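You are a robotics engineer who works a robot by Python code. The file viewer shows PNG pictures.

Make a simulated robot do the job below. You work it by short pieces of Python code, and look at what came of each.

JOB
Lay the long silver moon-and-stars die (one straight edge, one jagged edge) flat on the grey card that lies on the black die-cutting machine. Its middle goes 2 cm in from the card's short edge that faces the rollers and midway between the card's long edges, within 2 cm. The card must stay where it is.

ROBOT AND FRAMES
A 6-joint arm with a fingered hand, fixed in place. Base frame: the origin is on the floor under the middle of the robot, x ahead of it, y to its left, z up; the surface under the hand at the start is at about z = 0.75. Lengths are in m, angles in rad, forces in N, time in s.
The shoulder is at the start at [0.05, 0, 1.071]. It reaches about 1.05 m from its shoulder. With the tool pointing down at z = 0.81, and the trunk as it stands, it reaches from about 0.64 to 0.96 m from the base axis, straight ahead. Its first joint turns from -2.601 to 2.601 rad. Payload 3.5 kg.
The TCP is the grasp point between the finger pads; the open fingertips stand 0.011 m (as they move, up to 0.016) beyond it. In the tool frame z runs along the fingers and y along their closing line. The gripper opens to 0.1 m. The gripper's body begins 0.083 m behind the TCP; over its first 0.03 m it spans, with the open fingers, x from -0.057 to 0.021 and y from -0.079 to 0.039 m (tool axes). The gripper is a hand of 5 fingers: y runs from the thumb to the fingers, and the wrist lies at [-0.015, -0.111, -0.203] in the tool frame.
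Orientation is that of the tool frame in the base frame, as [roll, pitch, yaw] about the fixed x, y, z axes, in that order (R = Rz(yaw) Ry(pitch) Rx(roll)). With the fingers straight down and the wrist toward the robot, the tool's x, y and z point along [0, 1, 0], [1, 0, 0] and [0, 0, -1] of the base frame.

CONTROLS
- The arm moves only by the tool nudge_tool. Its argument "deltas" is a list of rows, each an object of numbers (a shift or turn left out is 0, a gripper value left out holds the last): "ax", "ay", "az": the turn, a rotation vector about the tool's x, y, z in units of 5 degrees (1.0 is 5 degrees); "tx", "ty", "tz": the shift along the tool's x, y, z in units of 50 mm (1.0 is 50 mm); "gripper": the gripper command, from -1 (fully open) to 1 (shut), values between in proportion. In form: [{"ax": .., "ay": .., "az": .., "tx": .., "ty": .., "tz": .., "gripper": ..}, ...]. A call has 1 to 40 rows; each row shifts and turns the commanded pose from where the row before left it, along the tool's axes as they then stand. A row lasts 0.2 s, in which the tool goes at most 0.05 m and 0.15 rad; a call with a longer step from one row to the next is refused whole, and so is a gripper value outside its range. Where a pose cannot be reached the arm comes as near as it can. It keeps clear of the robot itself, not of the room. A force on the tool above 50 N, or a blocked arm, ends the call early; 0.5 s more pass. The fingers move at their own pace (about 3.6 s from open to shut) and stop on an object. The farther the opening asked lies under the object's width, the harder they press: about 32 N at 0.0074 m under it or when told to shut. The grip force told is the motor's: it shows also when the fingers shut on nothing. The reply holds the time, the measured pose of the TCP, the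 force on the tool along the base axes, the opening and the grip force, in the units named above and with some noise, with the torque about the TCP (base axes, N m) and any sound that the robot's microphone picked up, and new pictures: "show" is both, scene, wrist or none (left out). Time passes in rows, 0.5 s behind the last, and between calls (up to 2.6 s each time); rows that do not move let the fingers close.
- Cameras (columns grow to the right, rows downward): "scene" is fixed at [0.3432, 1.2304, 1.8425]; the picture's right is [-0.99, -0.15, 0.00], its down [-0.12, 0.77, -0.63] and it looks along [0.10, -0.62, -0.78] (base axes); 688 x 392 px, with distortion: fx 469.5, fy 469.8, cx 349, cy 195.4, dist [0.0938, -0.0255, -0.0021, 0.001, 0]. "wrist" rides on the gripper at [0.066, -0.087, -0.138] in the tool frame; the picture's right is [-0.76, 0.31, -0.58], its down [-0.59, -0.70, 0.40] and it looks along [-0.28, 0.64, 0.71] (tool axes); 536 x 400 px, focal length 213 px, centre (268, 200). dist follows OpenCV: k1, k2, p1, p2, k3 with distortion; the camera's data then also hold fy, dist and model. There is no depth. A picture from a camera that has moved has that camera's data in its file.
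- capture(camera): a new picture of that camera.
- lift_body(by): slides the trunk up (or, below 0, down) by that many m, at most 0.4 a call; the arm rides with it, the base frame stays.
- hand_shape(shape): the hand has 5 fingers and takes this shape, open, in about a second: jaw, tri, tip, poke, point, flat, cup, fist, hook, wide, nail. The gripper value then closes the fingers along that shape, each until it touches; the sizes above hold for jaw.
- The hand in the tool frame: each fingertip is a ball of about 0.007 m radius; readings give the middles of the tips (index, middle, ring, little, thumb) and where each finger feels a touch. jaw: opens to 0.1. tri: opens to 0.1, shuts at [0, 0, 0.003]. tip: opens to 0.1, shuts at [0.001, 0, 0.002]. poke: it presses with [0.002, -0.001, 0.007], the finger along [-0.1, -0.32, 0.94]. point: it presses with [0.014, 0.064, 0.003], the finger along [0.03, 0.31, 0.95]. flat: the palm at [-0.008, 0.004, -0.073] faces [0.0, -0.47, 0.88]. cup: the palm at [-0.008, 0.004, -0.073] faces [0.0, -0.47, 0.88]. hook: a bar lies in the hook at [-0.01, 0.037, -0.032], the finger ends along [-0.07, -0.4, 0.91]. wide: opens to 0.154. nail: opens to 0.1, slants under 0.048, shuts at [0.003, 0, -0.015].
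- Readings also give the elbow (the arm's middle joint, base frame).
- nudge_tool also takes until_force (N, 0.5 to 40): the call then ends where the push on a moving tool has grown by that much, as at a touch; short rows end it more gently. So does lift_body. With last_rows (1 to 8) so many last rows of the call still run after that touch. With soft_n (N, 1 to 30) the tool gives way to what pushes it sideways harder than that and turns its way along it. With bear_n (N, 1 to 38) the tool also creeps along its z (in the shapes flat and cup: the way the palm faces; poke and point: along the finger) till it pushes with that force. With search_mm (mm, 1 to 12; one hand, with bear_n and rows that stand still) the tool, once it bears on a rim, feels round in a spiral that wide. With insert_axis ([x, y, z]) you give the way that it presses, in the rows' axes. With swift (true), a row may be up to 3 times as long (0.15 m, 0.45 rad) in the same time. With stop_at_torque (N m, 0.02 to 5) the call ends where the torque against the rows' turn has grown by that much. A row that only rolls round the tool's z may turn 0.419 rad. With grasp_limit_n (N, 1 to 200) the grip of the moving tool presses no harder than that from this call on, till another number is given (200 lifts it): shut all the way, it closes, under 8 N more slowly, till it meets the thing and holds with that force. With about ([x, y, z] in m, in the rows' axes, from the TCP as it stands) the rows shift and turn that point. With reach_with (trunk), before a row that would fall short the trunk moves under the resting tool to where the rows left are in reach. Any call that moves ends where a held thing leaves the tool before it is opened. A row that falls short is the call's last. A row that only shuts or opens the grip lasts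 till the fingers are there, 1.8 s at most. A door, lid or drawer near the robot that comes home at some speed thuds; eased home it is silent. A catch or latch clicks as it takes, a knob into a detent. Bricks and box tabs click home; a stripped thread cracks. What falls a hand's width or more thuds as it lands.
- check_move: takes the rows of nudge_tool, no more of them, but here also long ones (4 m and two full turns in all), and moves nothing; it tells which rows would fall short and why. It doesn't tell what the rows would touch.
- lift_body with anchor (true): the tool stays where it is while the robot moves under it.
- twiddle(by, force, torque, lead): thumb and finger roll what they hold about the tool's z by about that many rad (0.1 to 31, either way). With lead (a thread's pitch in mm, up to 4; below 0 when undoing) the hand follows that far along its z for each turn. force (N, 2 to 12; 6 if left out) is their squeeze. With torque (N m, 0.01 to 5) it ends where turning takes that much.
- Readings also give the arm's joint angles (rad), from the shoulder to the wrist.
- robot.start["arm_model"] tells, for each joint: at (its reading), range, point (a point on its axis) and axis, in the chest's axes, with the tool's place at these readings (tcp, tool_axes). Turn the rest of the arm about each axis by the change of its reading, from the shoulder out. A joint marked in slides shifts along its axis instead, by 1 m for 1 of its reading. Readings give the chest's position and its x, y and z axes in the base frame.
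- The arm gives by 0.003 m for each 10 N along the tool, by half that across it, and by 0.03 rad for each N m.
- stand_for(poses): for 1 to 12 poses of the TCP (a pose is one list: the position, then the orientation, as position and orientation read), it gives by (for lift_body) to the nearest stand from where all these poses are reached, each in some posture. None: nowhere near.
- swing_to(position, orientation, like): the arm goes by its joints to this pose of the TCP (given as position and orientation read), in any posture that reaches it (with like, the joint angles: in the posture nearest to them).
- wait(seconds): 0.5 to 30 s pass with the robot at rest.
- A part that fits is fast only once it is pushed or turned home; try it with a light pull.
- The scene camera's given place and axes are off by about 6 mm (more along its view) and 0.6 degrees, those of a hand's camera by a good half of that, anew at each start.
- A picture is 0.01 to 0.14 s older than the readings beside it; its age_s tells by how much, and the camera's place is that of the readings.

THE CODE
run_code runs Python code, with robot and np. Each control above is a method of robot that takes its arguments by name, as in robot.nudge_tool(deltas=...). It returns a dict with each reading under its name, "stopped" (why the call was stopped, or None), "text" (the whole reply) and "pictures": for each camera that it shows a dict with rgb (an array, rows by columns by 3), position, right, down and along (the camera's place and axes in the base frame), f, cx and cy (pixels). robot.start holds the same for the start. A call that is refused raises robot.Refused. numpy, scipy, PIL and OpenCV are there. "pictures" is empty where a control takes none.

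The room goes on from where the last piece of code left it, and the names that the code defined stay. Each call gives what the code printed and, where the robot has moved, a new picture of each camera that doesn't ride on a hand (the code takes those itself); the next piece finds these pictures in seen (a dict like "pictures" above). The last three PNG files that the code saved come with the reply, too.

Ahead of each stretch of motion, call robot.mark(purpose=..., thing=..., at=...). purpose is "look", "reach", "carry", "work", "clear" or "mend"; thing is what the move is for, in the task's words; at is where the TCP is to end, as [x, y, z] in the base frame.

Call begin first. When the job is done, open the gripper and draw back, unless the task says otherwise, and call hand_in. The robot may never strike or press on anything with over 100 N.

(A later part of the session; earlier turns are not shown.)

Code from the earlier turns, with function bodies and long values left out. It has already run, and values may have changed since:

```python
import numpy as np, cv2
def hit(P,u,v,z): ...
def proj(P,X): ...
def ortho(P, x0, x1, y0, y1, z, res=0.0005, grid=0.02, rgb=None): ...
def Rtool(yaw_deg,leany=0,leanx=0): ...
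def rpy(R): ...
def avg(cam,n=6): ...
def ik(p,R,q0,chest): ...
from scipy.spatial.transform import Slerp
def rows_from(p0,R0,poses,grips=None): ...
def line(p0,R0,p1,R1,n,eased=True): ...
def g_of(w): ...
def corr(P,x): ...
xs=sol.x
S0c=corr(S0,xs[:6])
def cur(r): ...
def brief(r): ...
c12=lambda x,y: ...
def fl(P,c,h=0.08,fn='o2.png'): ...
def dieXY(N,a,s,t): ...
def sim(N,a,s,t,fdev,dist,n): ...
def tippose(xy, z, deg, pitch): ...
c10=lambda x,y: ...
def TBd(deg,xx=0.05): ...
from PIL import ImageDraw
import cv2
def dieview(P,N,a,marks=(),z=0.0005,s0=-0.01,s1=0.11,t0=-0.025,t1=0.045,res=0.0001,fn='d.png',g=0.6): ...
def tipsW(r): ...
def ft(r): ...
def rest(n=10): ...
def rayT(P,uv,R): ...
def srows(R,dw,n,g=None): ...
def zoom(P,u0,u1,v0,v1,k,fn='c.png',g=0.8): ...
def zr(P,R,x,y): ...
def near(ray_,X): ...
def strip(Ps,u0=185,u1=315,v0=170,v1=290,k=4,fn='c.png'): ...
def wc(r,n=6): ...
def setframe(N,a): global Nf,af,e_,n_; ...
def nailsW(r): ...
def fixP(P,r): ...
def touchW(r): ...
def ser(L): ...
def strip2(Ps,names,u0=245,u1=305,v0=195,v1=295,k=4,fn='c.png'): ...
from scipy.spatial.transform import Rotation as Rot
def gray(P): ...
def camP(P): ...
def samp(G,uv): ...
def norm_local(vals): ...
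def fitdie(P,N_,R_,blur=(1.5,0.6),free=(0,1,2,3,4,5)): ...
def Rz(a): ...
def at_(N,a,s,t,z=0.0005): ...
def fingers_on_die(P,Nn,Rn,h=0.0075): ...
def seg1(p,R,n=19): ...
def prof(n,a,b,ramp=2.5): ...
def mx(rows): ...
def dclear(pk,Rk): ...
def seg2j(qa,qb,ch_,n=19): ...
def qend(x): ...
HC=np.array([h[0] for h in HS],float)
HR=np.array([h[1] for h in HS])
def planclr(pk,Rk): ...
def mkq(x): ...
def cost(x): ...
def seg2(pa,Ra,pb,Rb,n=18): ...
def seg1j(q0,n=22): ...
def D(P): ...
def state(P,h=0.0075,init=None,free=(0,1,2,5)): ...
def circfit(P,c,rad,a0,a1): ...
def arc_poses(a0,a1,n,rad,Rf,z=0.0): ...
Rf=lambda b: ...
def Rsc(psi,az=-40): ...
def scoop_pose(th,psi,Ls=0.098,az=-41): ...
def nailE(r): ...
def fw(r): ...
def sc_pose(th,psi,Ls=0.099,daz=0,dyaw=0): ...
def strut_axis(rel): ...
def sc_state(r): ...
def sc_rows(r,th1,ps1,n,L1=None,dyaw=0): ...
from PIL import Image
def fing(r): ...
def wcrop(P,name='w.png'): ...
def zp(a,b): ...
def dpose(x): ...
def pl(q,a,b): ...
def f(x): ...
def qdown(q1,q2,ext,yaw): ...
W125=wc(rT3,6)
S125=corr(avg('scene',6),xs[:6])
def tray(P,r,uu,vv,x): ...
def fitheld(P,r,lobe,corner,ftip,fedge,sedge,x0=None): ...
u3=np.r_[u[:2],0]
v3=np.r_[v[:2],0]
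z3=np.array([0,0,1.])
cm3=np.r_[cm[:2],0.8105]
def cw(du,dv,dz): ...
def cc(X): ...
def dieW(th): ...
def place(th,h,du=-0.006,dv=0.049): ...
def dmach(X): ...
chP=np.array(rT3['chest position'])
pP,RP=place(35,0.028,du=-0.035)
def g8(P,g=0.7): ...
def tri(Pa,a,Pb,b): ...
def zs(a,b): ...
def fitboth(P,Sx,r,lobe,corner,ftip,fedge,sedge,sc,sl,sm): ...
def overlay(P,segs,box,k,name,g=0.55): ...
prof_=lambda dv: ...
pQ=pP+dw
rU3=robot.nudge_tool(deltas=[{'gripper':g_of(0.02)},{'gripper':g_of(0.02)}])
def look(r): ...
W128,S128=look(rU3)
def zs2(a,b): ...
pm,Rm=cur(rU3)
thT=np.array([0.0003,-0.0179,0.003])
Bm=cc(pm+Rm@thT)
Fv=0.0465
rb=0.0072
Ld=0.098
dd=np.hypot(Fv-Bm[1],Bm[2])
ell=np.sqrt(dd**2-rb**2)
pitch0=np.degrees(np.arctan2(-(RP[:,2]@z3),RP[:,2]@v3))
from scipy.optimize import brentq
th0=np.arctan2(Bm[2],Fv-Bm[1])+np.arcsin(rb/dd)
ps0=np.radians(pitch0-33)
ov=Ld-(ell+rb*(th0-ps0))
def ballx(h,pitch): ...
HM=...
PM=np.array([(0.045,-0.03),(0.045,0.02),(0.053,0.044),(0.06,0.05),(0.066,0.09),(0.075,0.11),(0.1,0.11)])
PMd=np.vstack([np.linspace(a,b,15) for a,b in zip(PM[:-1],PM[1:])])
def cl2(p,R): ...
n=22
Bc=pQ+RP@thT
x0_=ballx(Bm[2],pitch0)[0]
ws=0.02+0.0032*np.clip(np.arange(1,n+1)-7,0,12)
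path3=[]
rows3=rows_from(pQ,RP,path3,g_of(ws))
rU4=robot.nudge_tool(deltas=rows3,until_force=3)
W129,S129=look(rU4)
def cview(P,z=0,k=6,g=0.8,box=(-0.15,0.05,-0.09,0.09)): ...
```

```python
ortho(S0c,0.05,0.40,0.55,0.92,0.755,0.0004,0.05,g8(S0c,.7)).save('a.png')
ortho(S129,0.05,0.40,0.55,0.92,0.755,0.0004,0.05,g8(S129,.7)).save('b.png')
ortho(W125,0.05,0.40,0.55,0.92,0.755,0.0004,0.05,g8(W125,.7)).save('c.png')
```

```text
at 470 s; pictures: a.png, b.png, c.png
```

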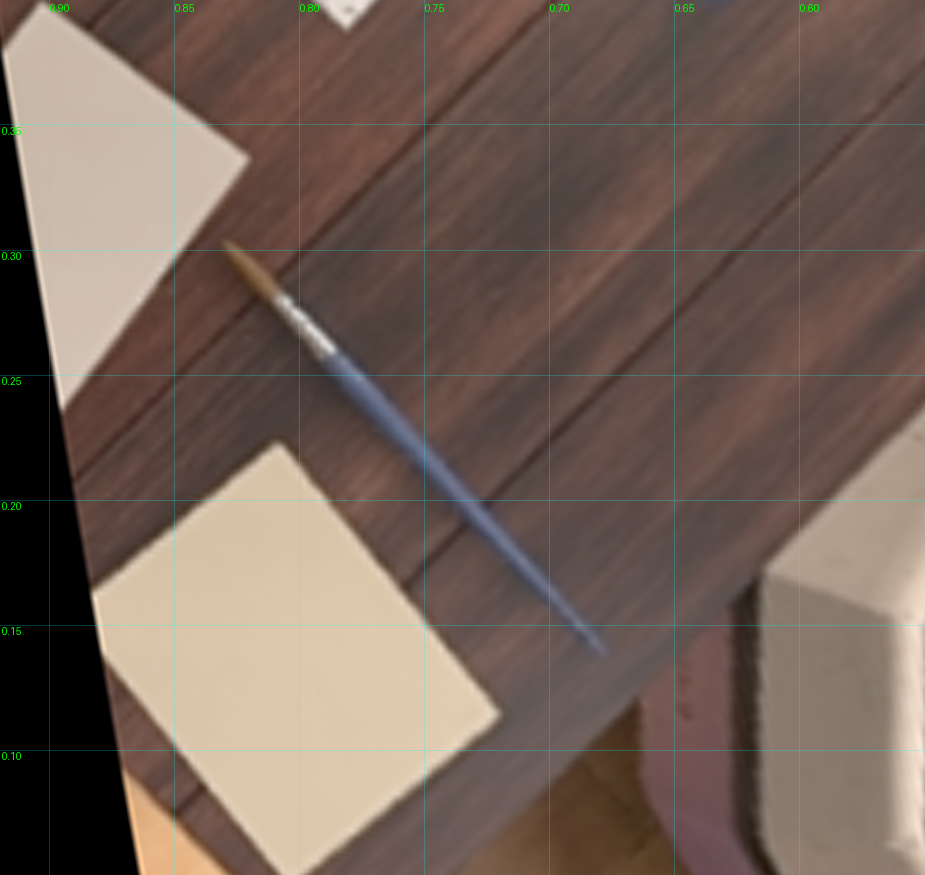

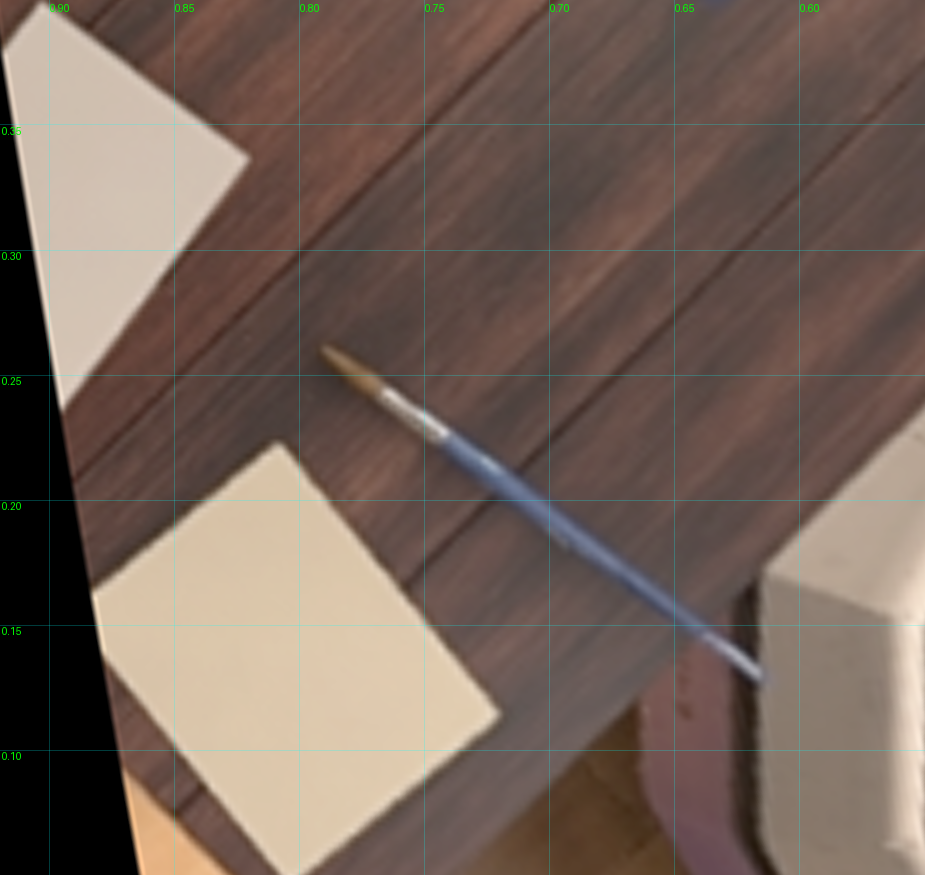

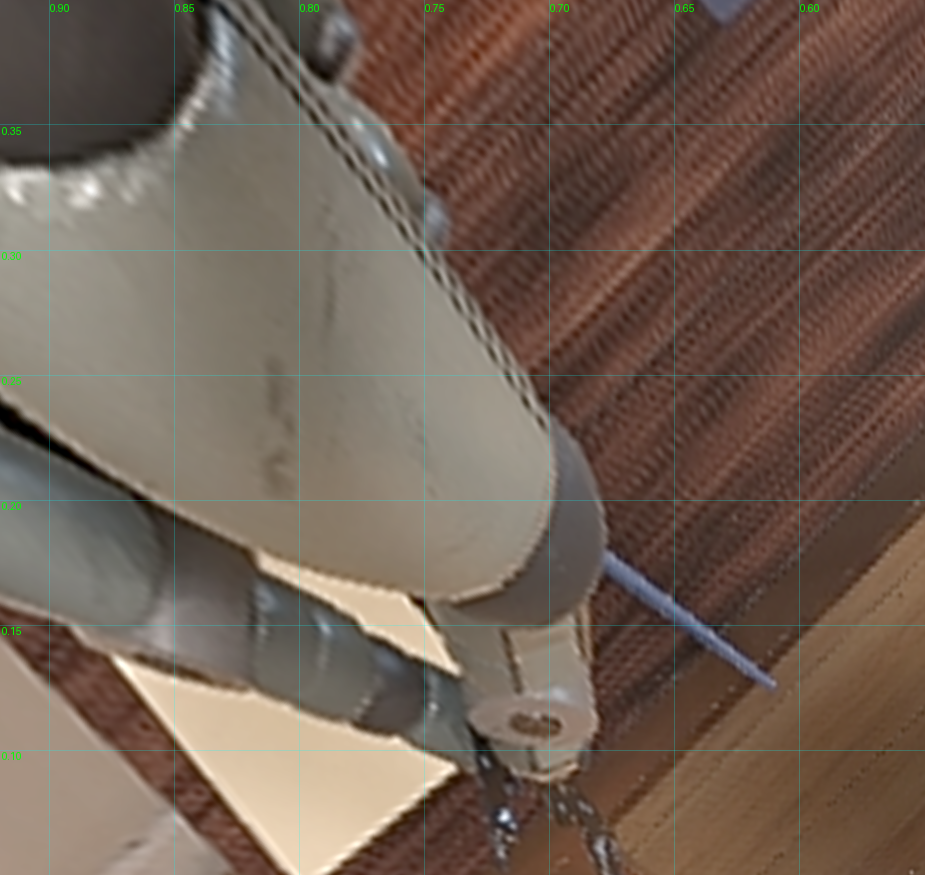

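```python
pV,RV=path3[-1]
qV=ik(pV,RV,np.array(rU4['joint angles']),chP); print(qV)
RB=Rtool(143,0,4); pBr=np.array([0.205,0.716,0.7625]); pB1=pBr+[0,0,0.03]
for q0 in ([-1.2,1.3,0,.2,-2,0.5,2],[-1.2,1.3,0,.2,1,-.8,-1],[-1.2,1.3,0,.2,-1,-.8,1],[-1.2,1.3,0,.2,2,.8,-2]):
    print(ik(pB1,RB,np.array(q0),chP))
for dz,yaw,lx in [(0.02,53,-8),(0.04,53,-8),(0.04,50,-8),(0.08,48,-15),(0.1,46,-25),(0.12,44,-35),(0.12,44,-45)]:
    print(dz,yaw,lx,ik(pV+[0,0,dz]-u3*dz*0.3,Rtool(yaw,4,lx),qV,chP))
def tw(rows): 
    c=robot.check_move(deltas=rows); print(c['text']); return c
n=30
pa=[]
for a,b,c_,d_ in zip(prof(n,3,n-2,5),prof(n,0,9,3),prof(n,14,n,5),prof(n,4,n-3,4)):
    p=pV+(pB1-pV)*[1,1,0]*a+z3*(0.08*b+(pB1[2]-pV[2]-0.08)*c_); R=Slerp([0,1],Rot.from_matrix([RV,RB]))(min(d_,1)).as_matrix(); pa.append((p,R))
c=tw(rows_from(pV,RV,pa)); print(c.keys())
```

```text
[-0.6382  1.314  -0.      0.0847 -2.8508  0.5677  2.825 ]
[-1.2227  1.349   0.      0.2484 -2.5544  1.2246  1.6994]
[-1.2227  1.3488  0.      0.2484  0.5871 -1.2241 -1.4421]
[-1.2227  1.3488 -0.      0.2484  0.5871 -1.2241 -1.4421]
[-1.2227  1.349  -0.      0.2484  3.7288  1.2246 -4.5837]
0.02 53 -8 [-0.6161  1.3484  0.      0.0855 -2.6928  0.648   2.5999]
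0.04 53 -8 [-0.6268  1.3829  0.      0.0804 -2.7215  0.6748  2.639 ]
0.04 50 -8 [-0.6389  1.3818 -0.      0.0772 -2.7841  0.6498  2.7336]
0.08 48 -15 [-0.6645  1.4134  0.      0.0488 -2.7911  0.5454  2.7857]
0.1 46 -25 [-0.6842  1.3842  0.      0.0218 -2.7126  0.3357  2.7395]
0.12 44 -35 [-0.7119  1.346  -0.      0.0022 -2.4499  0.1177  2.5023]
0.12 44 -45 [-0.716   1.2624  0.     -0.0022 -3.4935 -0.1781  3.5503]
every row is in reach
fingertips at the last pose, as now bent (base frame): [[0.175, 0.738, 0.784], [0.217, 0.717, 0.825], [0.229, 0.727, 0.833], [0.234, 0.735, 0.84], [0.235, 0.694, 0.79]]
dict_keys(['stopped', 'text', 'every row is in reach', 'fingertips at the last pose, as now bent (base frame)', 'pictures'])
at 470 s; pictures: scene
```

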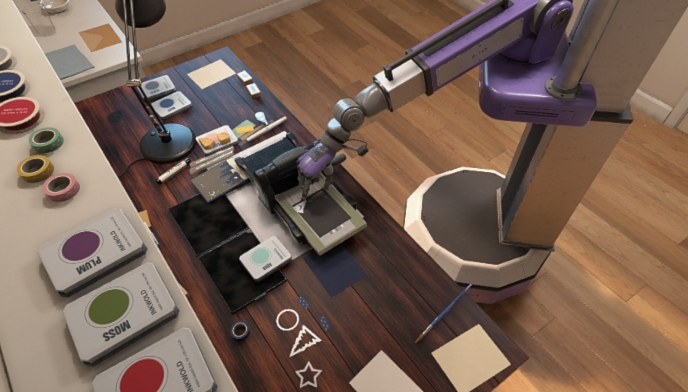

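```python
pW=pV+z3*0.06-u3*0.025; RW=Rtool(60,3,-6)
pa=line(pV,RV,pW,RW,7); q=qV
for p,R in pa: q=ik(p,R,q,chP); print(q[4:],cl2(p,R).min().round(3))
rows=rows_from(pV,RV,pa); assert 'every row' in robot.check_move(deltas=rows)['text']
robot.mark(purpose='clear',thing='long silver moon-and-stars die',at=[float(x) for x in pW])
rU5=robot.nudge_tool(deltas=rows); print(rU5['text'])
W130=wc(rU5,6); S130=corr(avg('scene',8),xs[:6])
cview(S130,k=5).save('b.png'); cview(W130,k=5).save('c.png'); Image.fromarray(g8(W130)).resize((1072,800),Image.BICUBIC).save('w.png')
```

```text
[-2.8317  0.5854  2.7938] 0.021
[-2.8028  0.6155  2.7451] 0.026
[-2.7711  0.654   2.6896] 0.033
[-2.7418  0.696   2.6357] 0.04
[-2.7177  0.7362  2.5892] 0.049
[-2.7004  0.7692  2.5542] 0.056
[-2.6907  0.7892  2.5342] 0.061
t: 471.4
position: [0.5474, 0.4616, 0.8912]
orientation: [3.036, -0.055, 2.622]
ft_force: [-0.2, -0.1, -0.4]
wrist_torque: [-0.01, 0.02, -0.03]
gripper_width: 0.0587
finger_force: 0.0
shape: tip
fingertips: [[-0.0004, 0.0377, 0.0042], [-0.008, -0.0109, -0.0324], [-0.0228, -0.0154, -0.0407], [-0.0335, -0.0158, -0.0478], [-0.0004, -0.0364, 0.0032]]
joint angles: [-0.632, 1.428, 0.0, 0.089, -2.681, 0.787, 2.524]
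elbow: [0.4248, 0.275, 1.0962]
joints allow a turn about the tool's z of: [0.175, -2.443]
trunk travel left (down, up): [-0.66, 0.05]
chest position: [0.0018, 0.0019, 1.1609]
chest axes: [[1.0, 0.0, -0.0005], [0.0, 1.0, -0.0015], [0.0005, 0.0015, 1.0]]
at 471 s; pictures: scene, b.png, c.png, w.png
```

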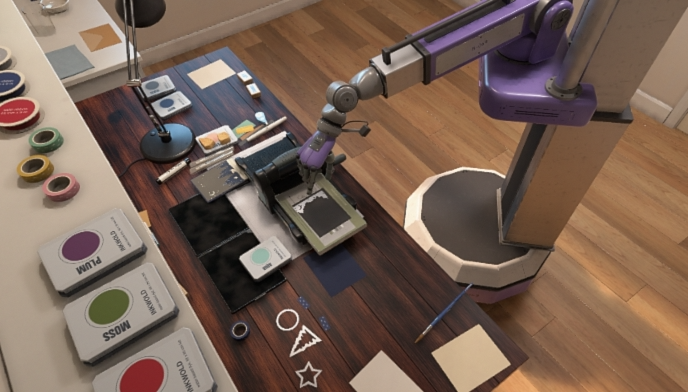

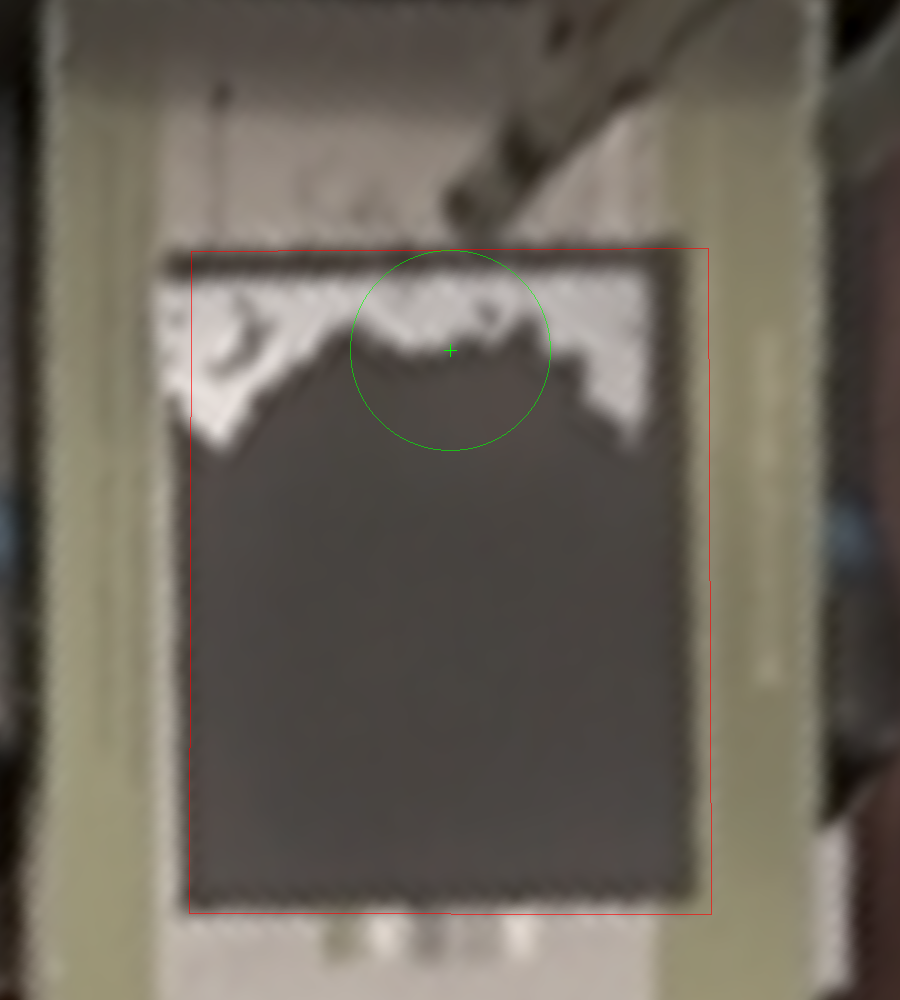

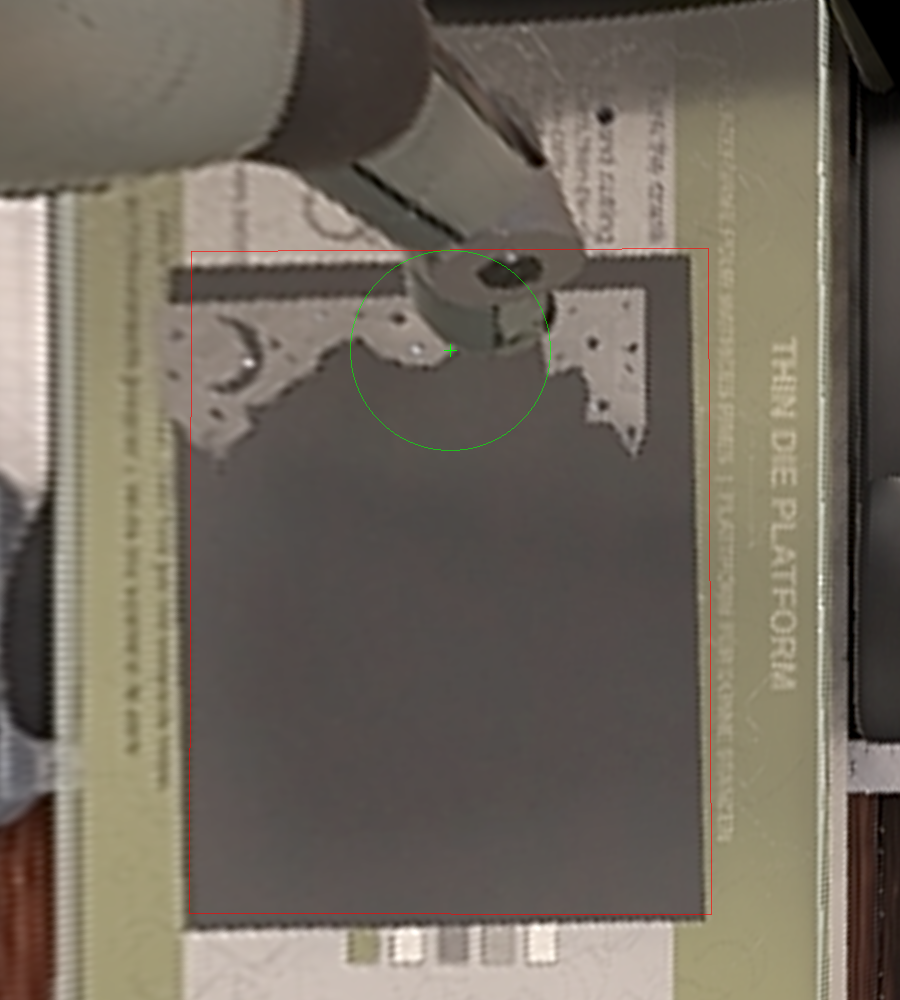

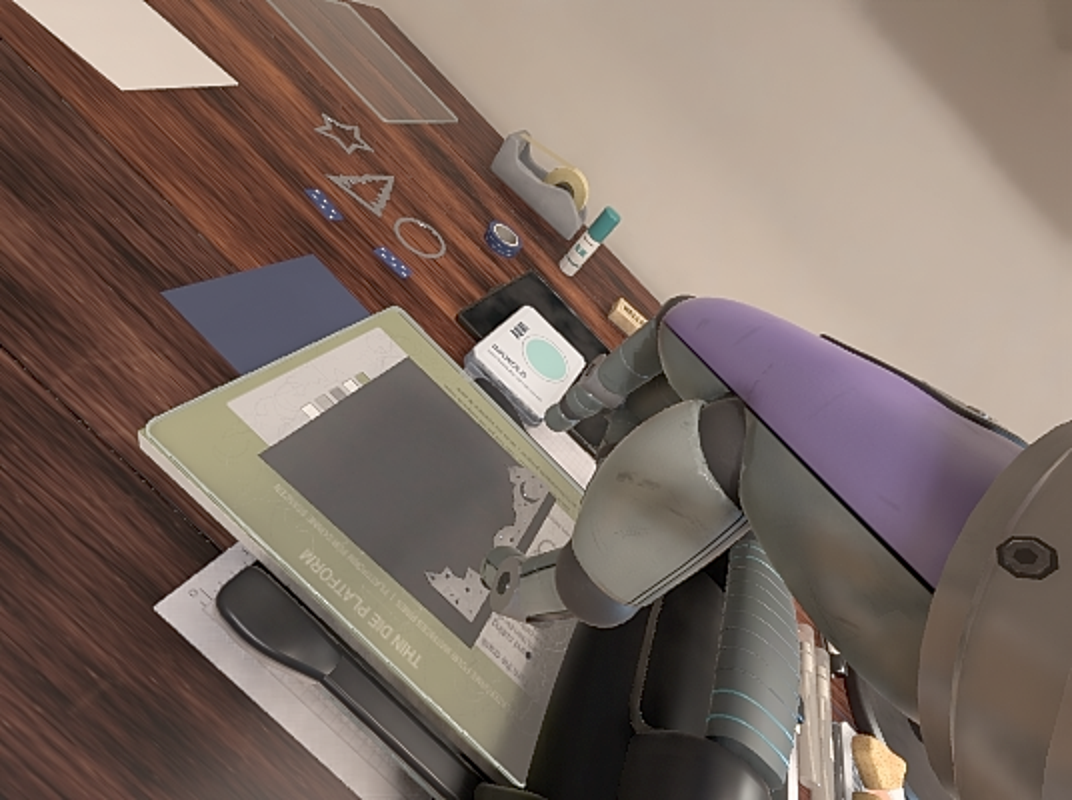

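```python
n=22
pB1=pBr+[0,0,0.022]
pa=[];q=np.array(rU5['joint angles']); Qs=[]
for a,c_,d_ in zip(prof(n,0,n-2,5),prof(n,8,n,5),prof(n,0,n-3,3)):
    p=pW+(pB1-pW)*[a,a,c_]; R=Slerp([0,1],Rot.from_matrix([RW,RB]))(min(d_,1)).as_matrix(); pa.append((p,R)); q=ik(p,R,q,chP); Qs.append(q)
Qs=np.array(Qs); print(Qs.min(0),Qs.max(0))
print(np.min([np.array(dmach(x))-rr for p,R in pa for x,rr in zip(p+HC@R.T,HR)],0))
rows=rows_from(pW,RW,pa,g_of(0.026)); print(mx(rows)); c=robot.check_move(deltas=rows); assert 'every row' in c['text'],c['text']
assert Qs[:,4].min()>-2.83
robot.mark(purpose='mend',thing='paintbrush',at=[float(x) for x in pBr])
rV1=robot.nudge_tool(deltas=rows); print(rV1['text']); print(tipsW(rV1))
W131=wc(rV1,4); S131=corr(avg('scene',6),xs[:6])
Image.fromarray(g8(W131)).resize((1072,800),Image.BICUBIC).save('w.png')
ortho(W131,0.10,0.30,0.60,0.82,0.755,0.00025,0.02,g8(W131,.7)).save('c.png')
```

```text
[-1.2227  1.3383 -0.      0.0883 -2.684   0.7951  1.6931] [-0.6358  1.4522  0.      0.2502 -2.5503  1.2354  2.5193]
[0.0504 0.0676]
(np.float64(0.6182538486882667), np.float64(0.09140661231967262))
t: 476.2
position: [0.2034, 0.7158, 0.7829]
orientation: [-3.072, -0.006, -2.217]
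ft_force: [0.2, 0.0, -0.7]
wrist_torque: [0.0, -0.01, -0.01]
gripper_width: 0.0234
finger_force: 0.1
shape: tip
fingertips: [[-0.0003, 0.0192, 0.0041], [-0.0095, -0.0109, -0.0321], [-0.024, -0.0159, -0.0413], [-0.0335, -0.016, -0.0477], [-0.0001, -0.0207, 0.0033]]
joint angles: [-1.225, 1.339, 0.0, 0.25, -2.552, 1.216, 1.696]
elbow: [0.2584, 0.5756, 1.0177]
joints allow a turn about the tool's z of: [0.698, -0.698]
trunk travel left (down, up): [-0.66, 0.05]
chest position: [0.0006, 0.0021, 1.1625]
chest axes: [[1.0, 0.0, 0.0001], [0.0, 1.0, -0.0023], [-0.0001, 0.0023, 1.0]]
[[0.1885 0.7274 0.7775]
 [0.2201 0.7033 0.781 ]]
at 476 s; pictures: scene, w.png, c.png
```

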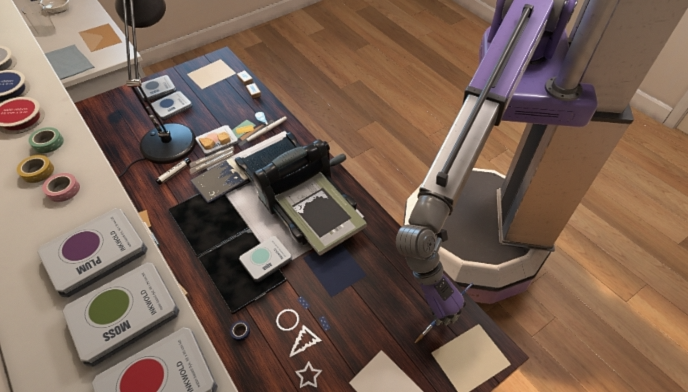

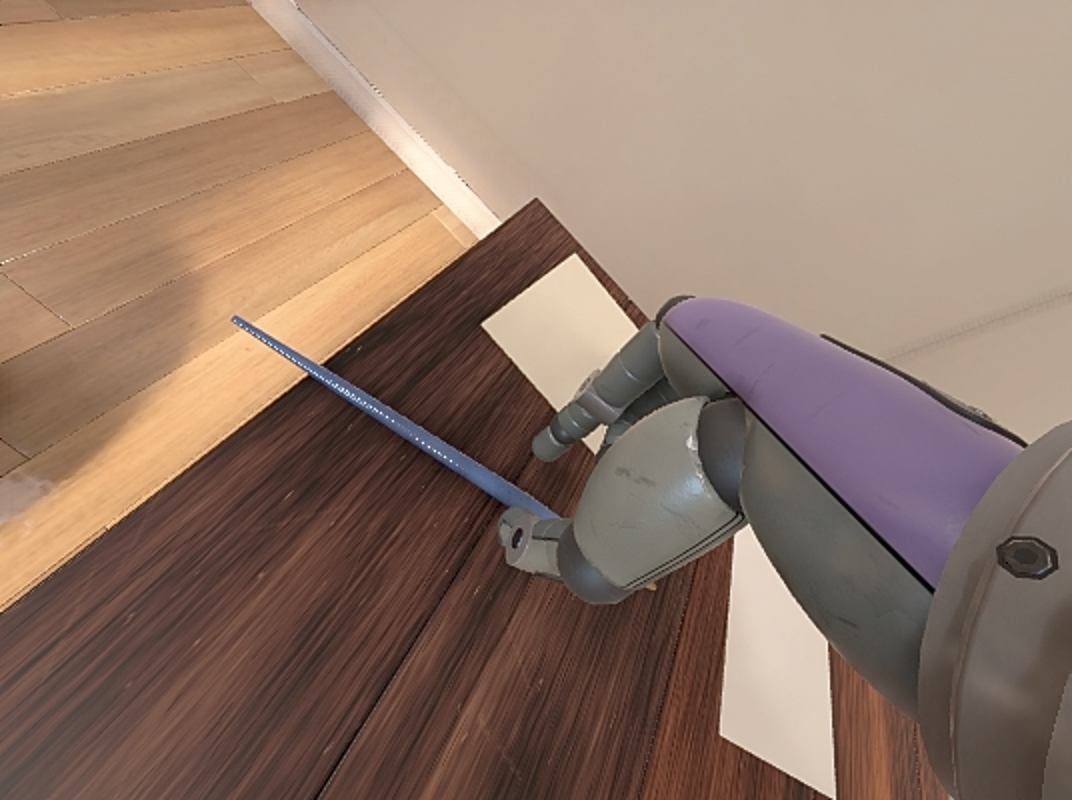

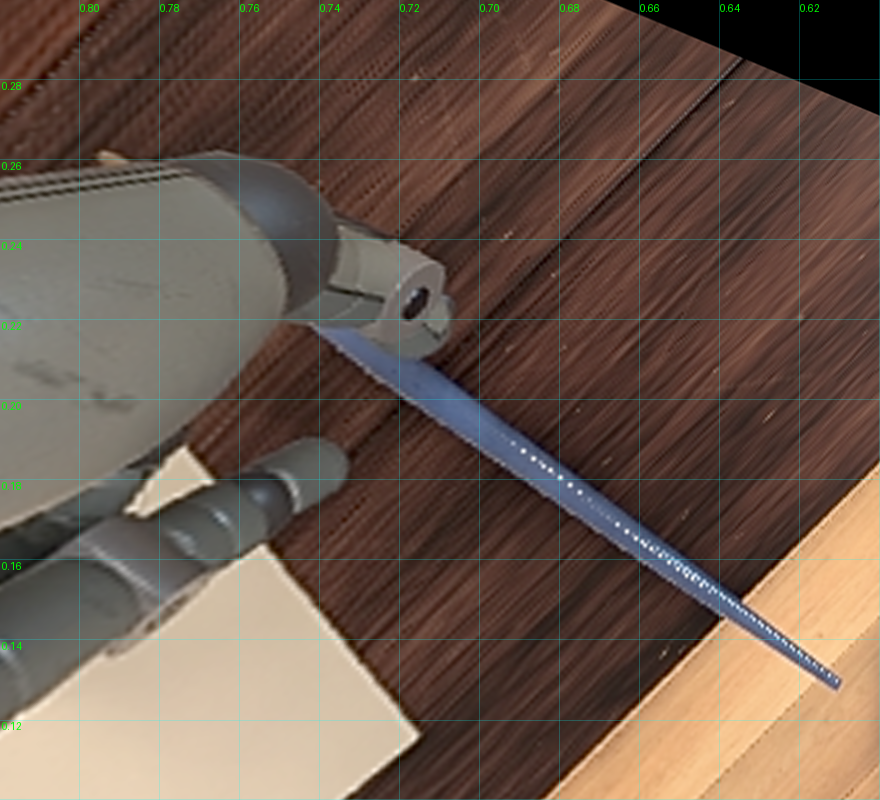

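```python
pB2=pB1+np.array([0.0008,0,-0.0225])
rV2=robot.nudge_tool(deltas=rows_from(pB1,RB,line(pB1,RB,pB2,RB,8)),until_force=2); brief(rV2); print(tipsW(rV2))
rV3=robot.nudge_tool(deltas=[{'gripper':1.0},{'gripper':1.0}],grasp_limit_n=3,bear_n=2); print(rV3['text']); print(tipsW(rV3))
W132=wc(rV3,4)
Image.fromarray(g8(W132)).crop((100,130,380,330)).resize((1120,800),Image.BICUBIC).save('w.png')
```

```text
{'t': 478.4, 'position': [0.205, 0.7158, 0.7623], 'ft_force': [0.2, -0.1, 0.0], 'gripper_width': 0.0235, 'finger_force': 0.0, 'touch': [[0.0033, 0.0242, 0.0105], None, None, None, None], 'joint angles': [-1.223, 1.312, 0.0, 0.255, -2.545, 1.194, 1.679], 'stopped': "stopped in row 8: the force on the tool changed by as much as was asked; the commanded pose now lies on the row's line, as far along as the tool got"}
[[0.1898 0.728  0.7575]
 [0.2217 0.7033 0.7604]]
t: 480.8
position: [0.204, 0.7164, 0.7617]
orientation: [-3.072, -0.004, -2.216]
ft_force: [0.3, 0.1, 1.7]
mean force: [0.03, 0.45, 2.12]
wrist_torque: [-0.01, -0.01, 0.03]
gripper_width: 0.0152
finger_force: 3.3
shape: tip
fingertips: [[0.0014, 0.0119, 0.0016], [-0.0076, -0.0131, -0.0379], [-0.0228, -0.0179, -0.048], [-0.0316, -0.0171, -0.0557], [0.0008, -0.0069, 0.0015]]
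touch: [[0.0007, 0.0071, 0.0053], -, -, -, [0.0004, 0.0, 0.0044]]
joint angles: [-1.223, 1.311, 0.0, 0.255, -2.545, 1.192, 1.677]
elbow: [0.2596, 0.5737, 1.0008]
joints allow a turn about the tool's z of: [0.698, -0.698]
trunk travel left (down, up): [-0.657, 0.053]
chest position: [0.0006, 0.002, 1.1626]
chest axes: [[1.0, 0.0, 0.0001], [0.0, 1.0, -0.0022], [-0.0001, 0.0022, 1.0]]
[[0.1938 0.7223 0.7593]
 [0.2091 0.7116 0.7607]]
at 481 s; pictures: scene, w.png
```

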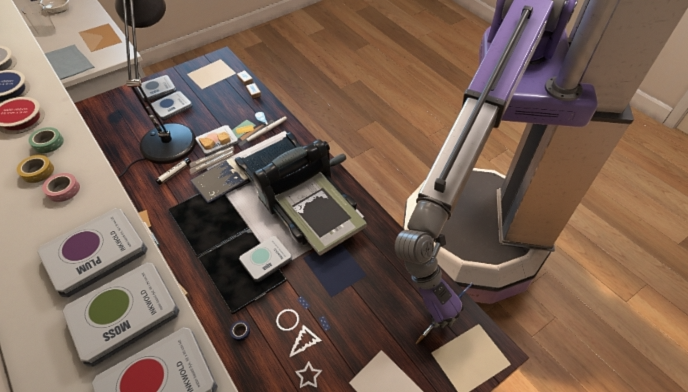

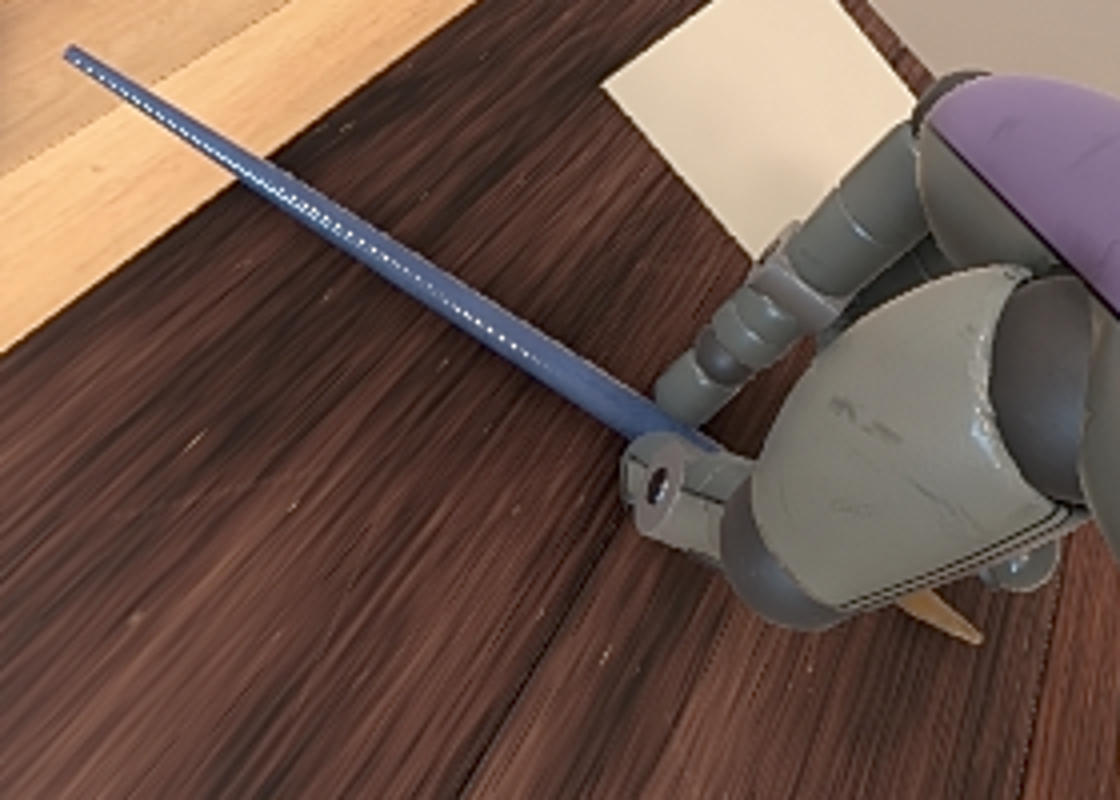

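```python
p0_,R0_=cur(rV3); p1_=p0_+[0.029,0.044,0]; R1_=Rz(-10)@R0_
rows=rows_from(p0_,R0_,line(p0_,R0_,p1_,R1_,12)); assert 'every row' in robot.check_move(deltas=rows)['text']
robot.mark(purpose='mend',thing='paintbrush',at=[float(x) for x in p1_])
rV4=robot.nudge_tool(deltas=rows,bear_n=2); brief(rV4)
W133=wc(rV4,4); S133=corr(avg('scene',6),xs[:6])
ortho(S133,0.05,0.40,0.55,0.92,0.755,0.0004,0.05,g8(S133,.7)).save('b.png')
ortho(W133,0.05,0.40,0.55,0.92,0.755,0.0004,0.05,g8(W133,.7)).save('c.png')
```

```text
{'t': 483.6, 'position': [0.2329, 0.7602, 0.7621], 'ft_force': [-0.9, -0.9, 3.7], 'gripper_width': 0.0041, 'finger_force': 3.1, 'touch': [[0.0007, 0.0072, 0.005], None, None, None, [0.0016, -0.0023, 0.0073]], 'joint angles': [-1.213, 1.323, 0.0, 0.29, -2.564, 1.121, 1.822]}
at 484 s; pictures: scene, b.png, c.png
```

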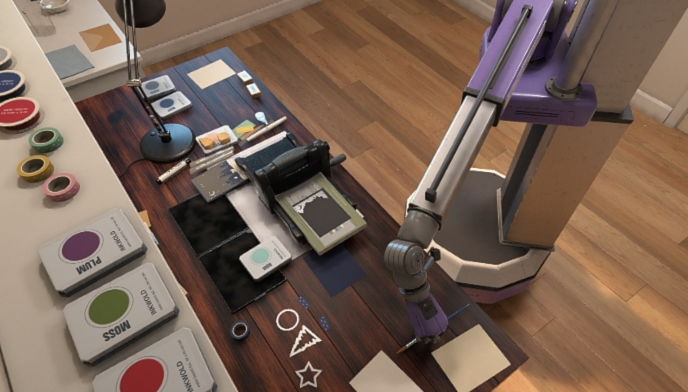

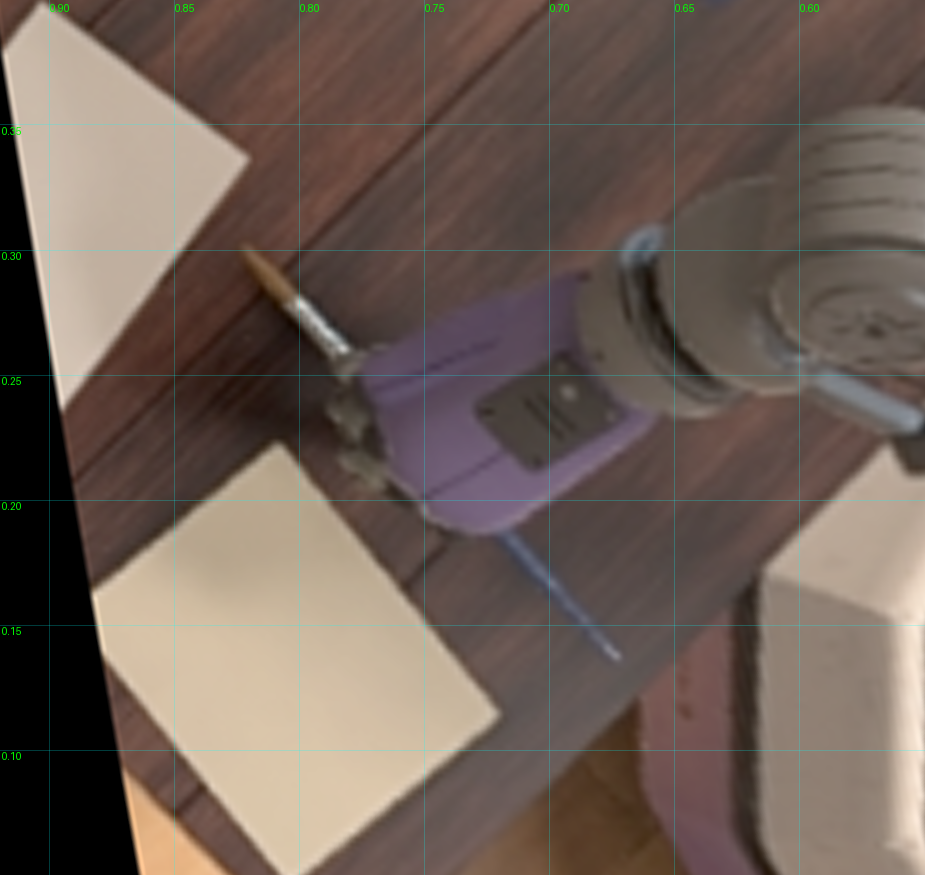

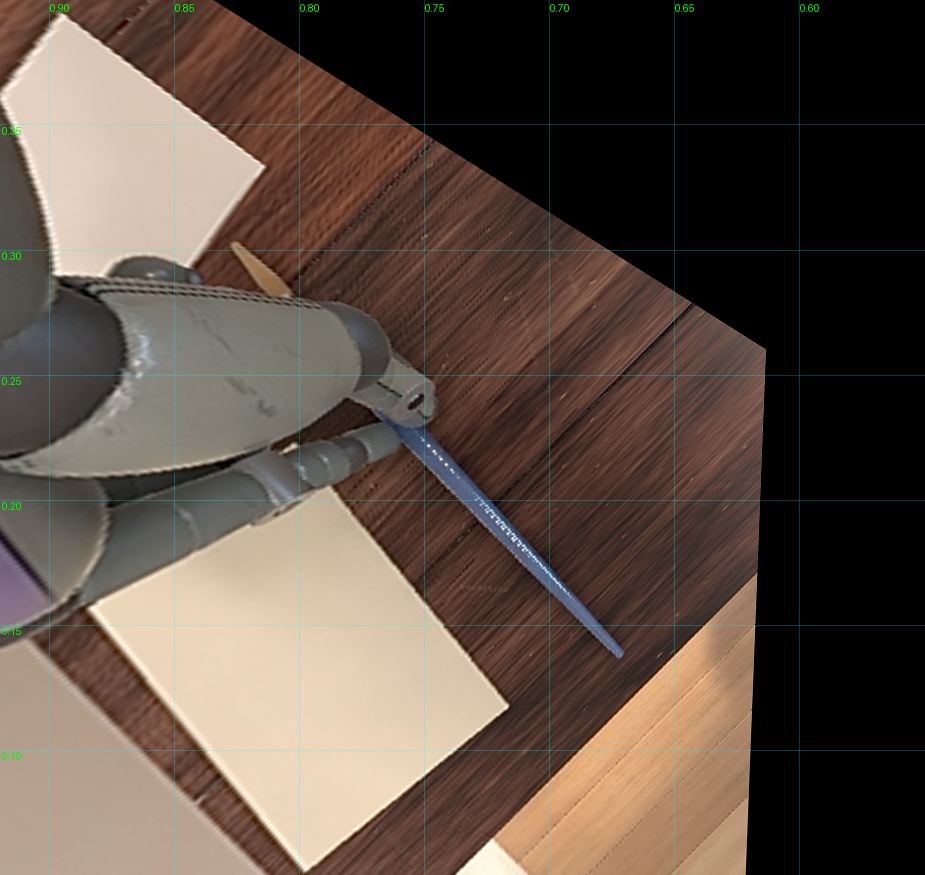

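```python
p0_,R0_=cur(rV4); pE=p0_+[-0.02,-0.12,0.17]
robot.mark(purpose='clear',thing='paintbrush',at=[float(x) for x in pE])
n=14
pa=[(p0_+(pE-p0_)*[a,a,b],R0_) for a,b in zip(prof(n,3,n,4),prof(n,0,n,5))]
rows=[{'gripper':g_of(0.022)}]+rows_from(p0_,R0_,pa,[g_of(0.022)]*2+[-1.0]*(n-2))
c=robot.check_move(deltas=rows); assert 'every row' in c['text'],c['text']
print(ik(pE,R0_,np.array(rV4['joint angles']),chP))
rV5=robot.nudge_tool(deltas=rows); print(rV5['text'])
S134=corr(avg('scene',8),xs[:6])
ortho(S134,0.05,0.40,0.55,0.92,0.755,0.0004,0.05,g8(S134,.7)).save('b.png')
cview(S134,k=5).save('c.png')
A_=Image.fromarray(np.vstack([g8(S0c,.8)[40:,60:560],g8(S134,.8)[40:,60:560]])); A_.resize((1000,1408),Image.BICUBIC).save('a.png')
```

```text
[-1.1745  1.5379 -0.      0.1486 -2.5991  1.3269  1.9106]
t: 488.2
position: [0.2121, 0.6386, 0.9304]
orientation: [-3.072, -0.001, -2.383]
ft_force: [0.1, -0.4, -0.3]
wrist_torque: [0.0, 0.01, 0.01]
gripper_width: 0.0993
finger_force: 0.1
shape: tip
fingertips: [[0.0009, 0.0552, -0.0001], [-0.0081, -0.0125, -0.0334], [-0.0226, -0.0165, -0.0413], [-0.0332, -0.0161, -0.0488], [0.0001, -0.0575, 0.0033]]
joint angles: [-1.176, 1.539, 0.0, 0.145, -2.601, 1.318, 1.909]
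elbow: [0.2511, 0.4848, 1.1458]
joints allow a turn about the tool's z of: [0.524, -1.222]
trunk travel left (down, up): [-0.657, 0.053]
chest position: [0.0006, 0.0019, 1.1625]
chest axes: [[1.0, 0.0, 0.0001], [0.0, 1.0, -0.0021], [-0.0001, 0.0021, 1.0]]
at 488 s; pictures: scene, b.png, c.png, a.png
```

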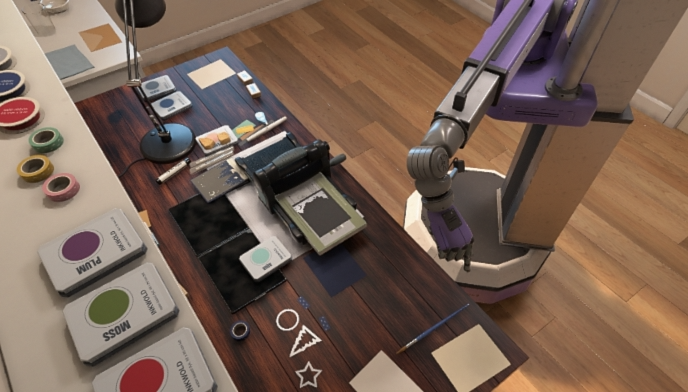

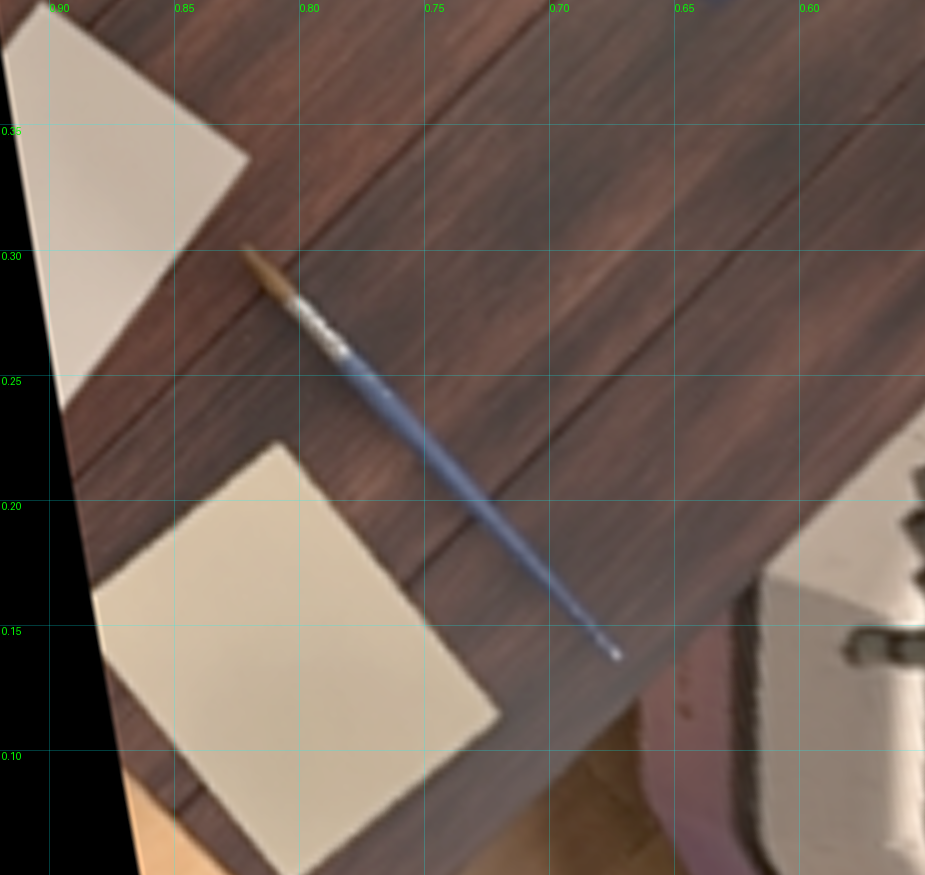

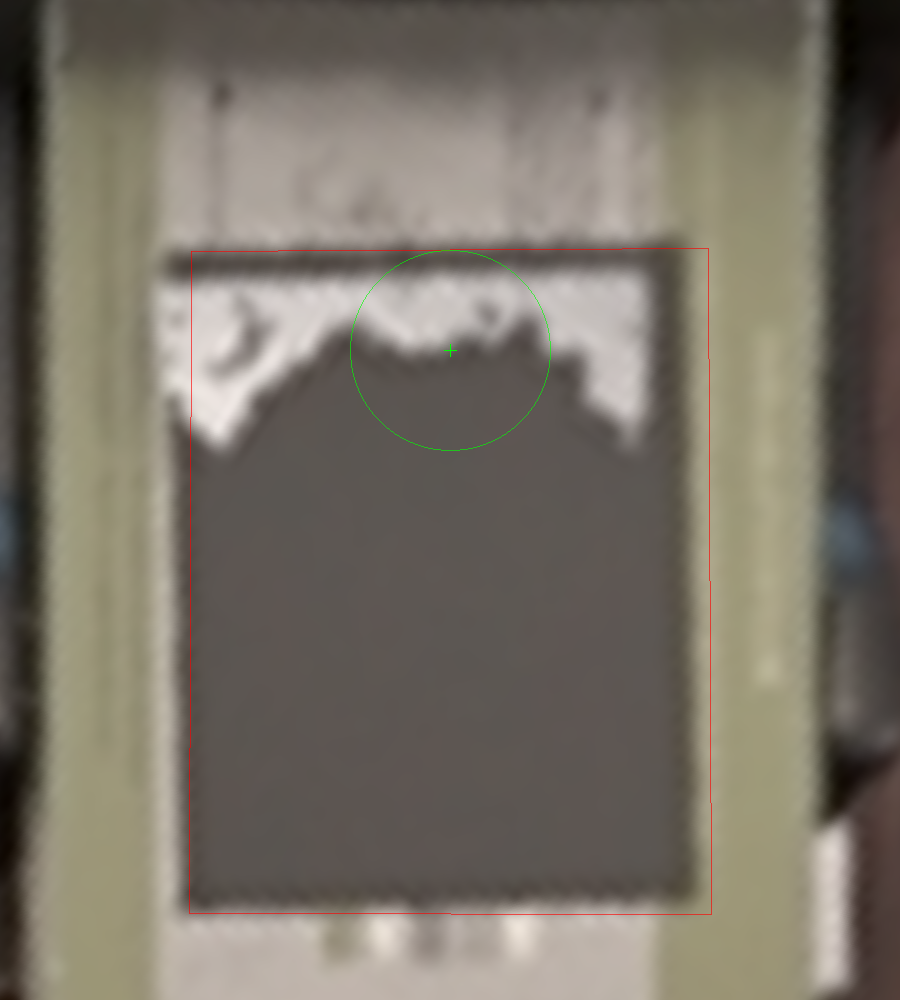

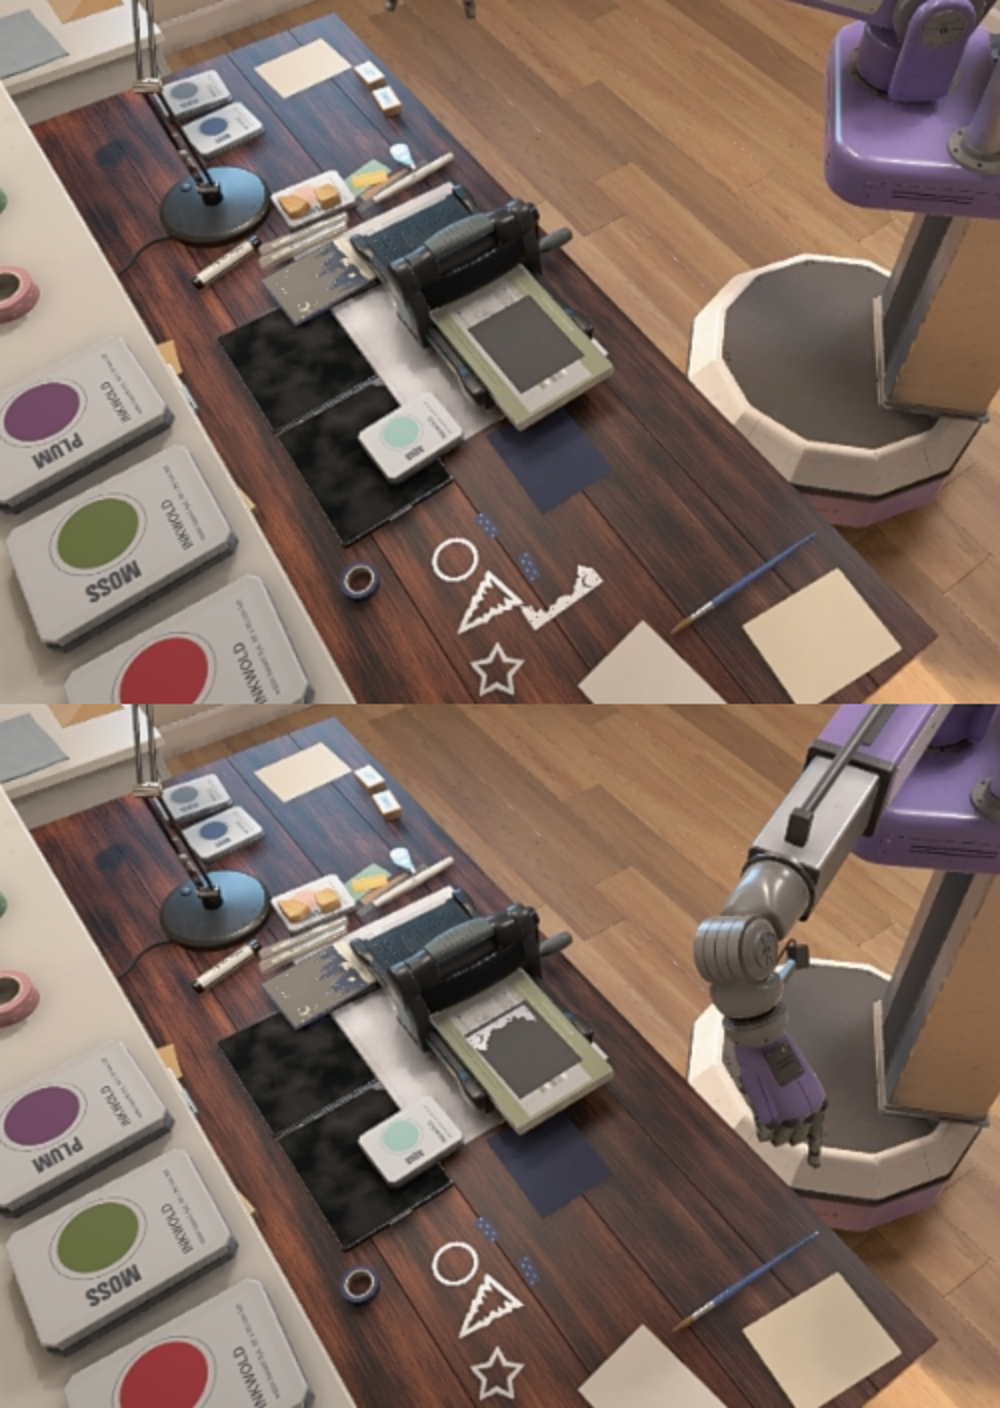

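Request:
hand_in()

```text
Handed in.
```

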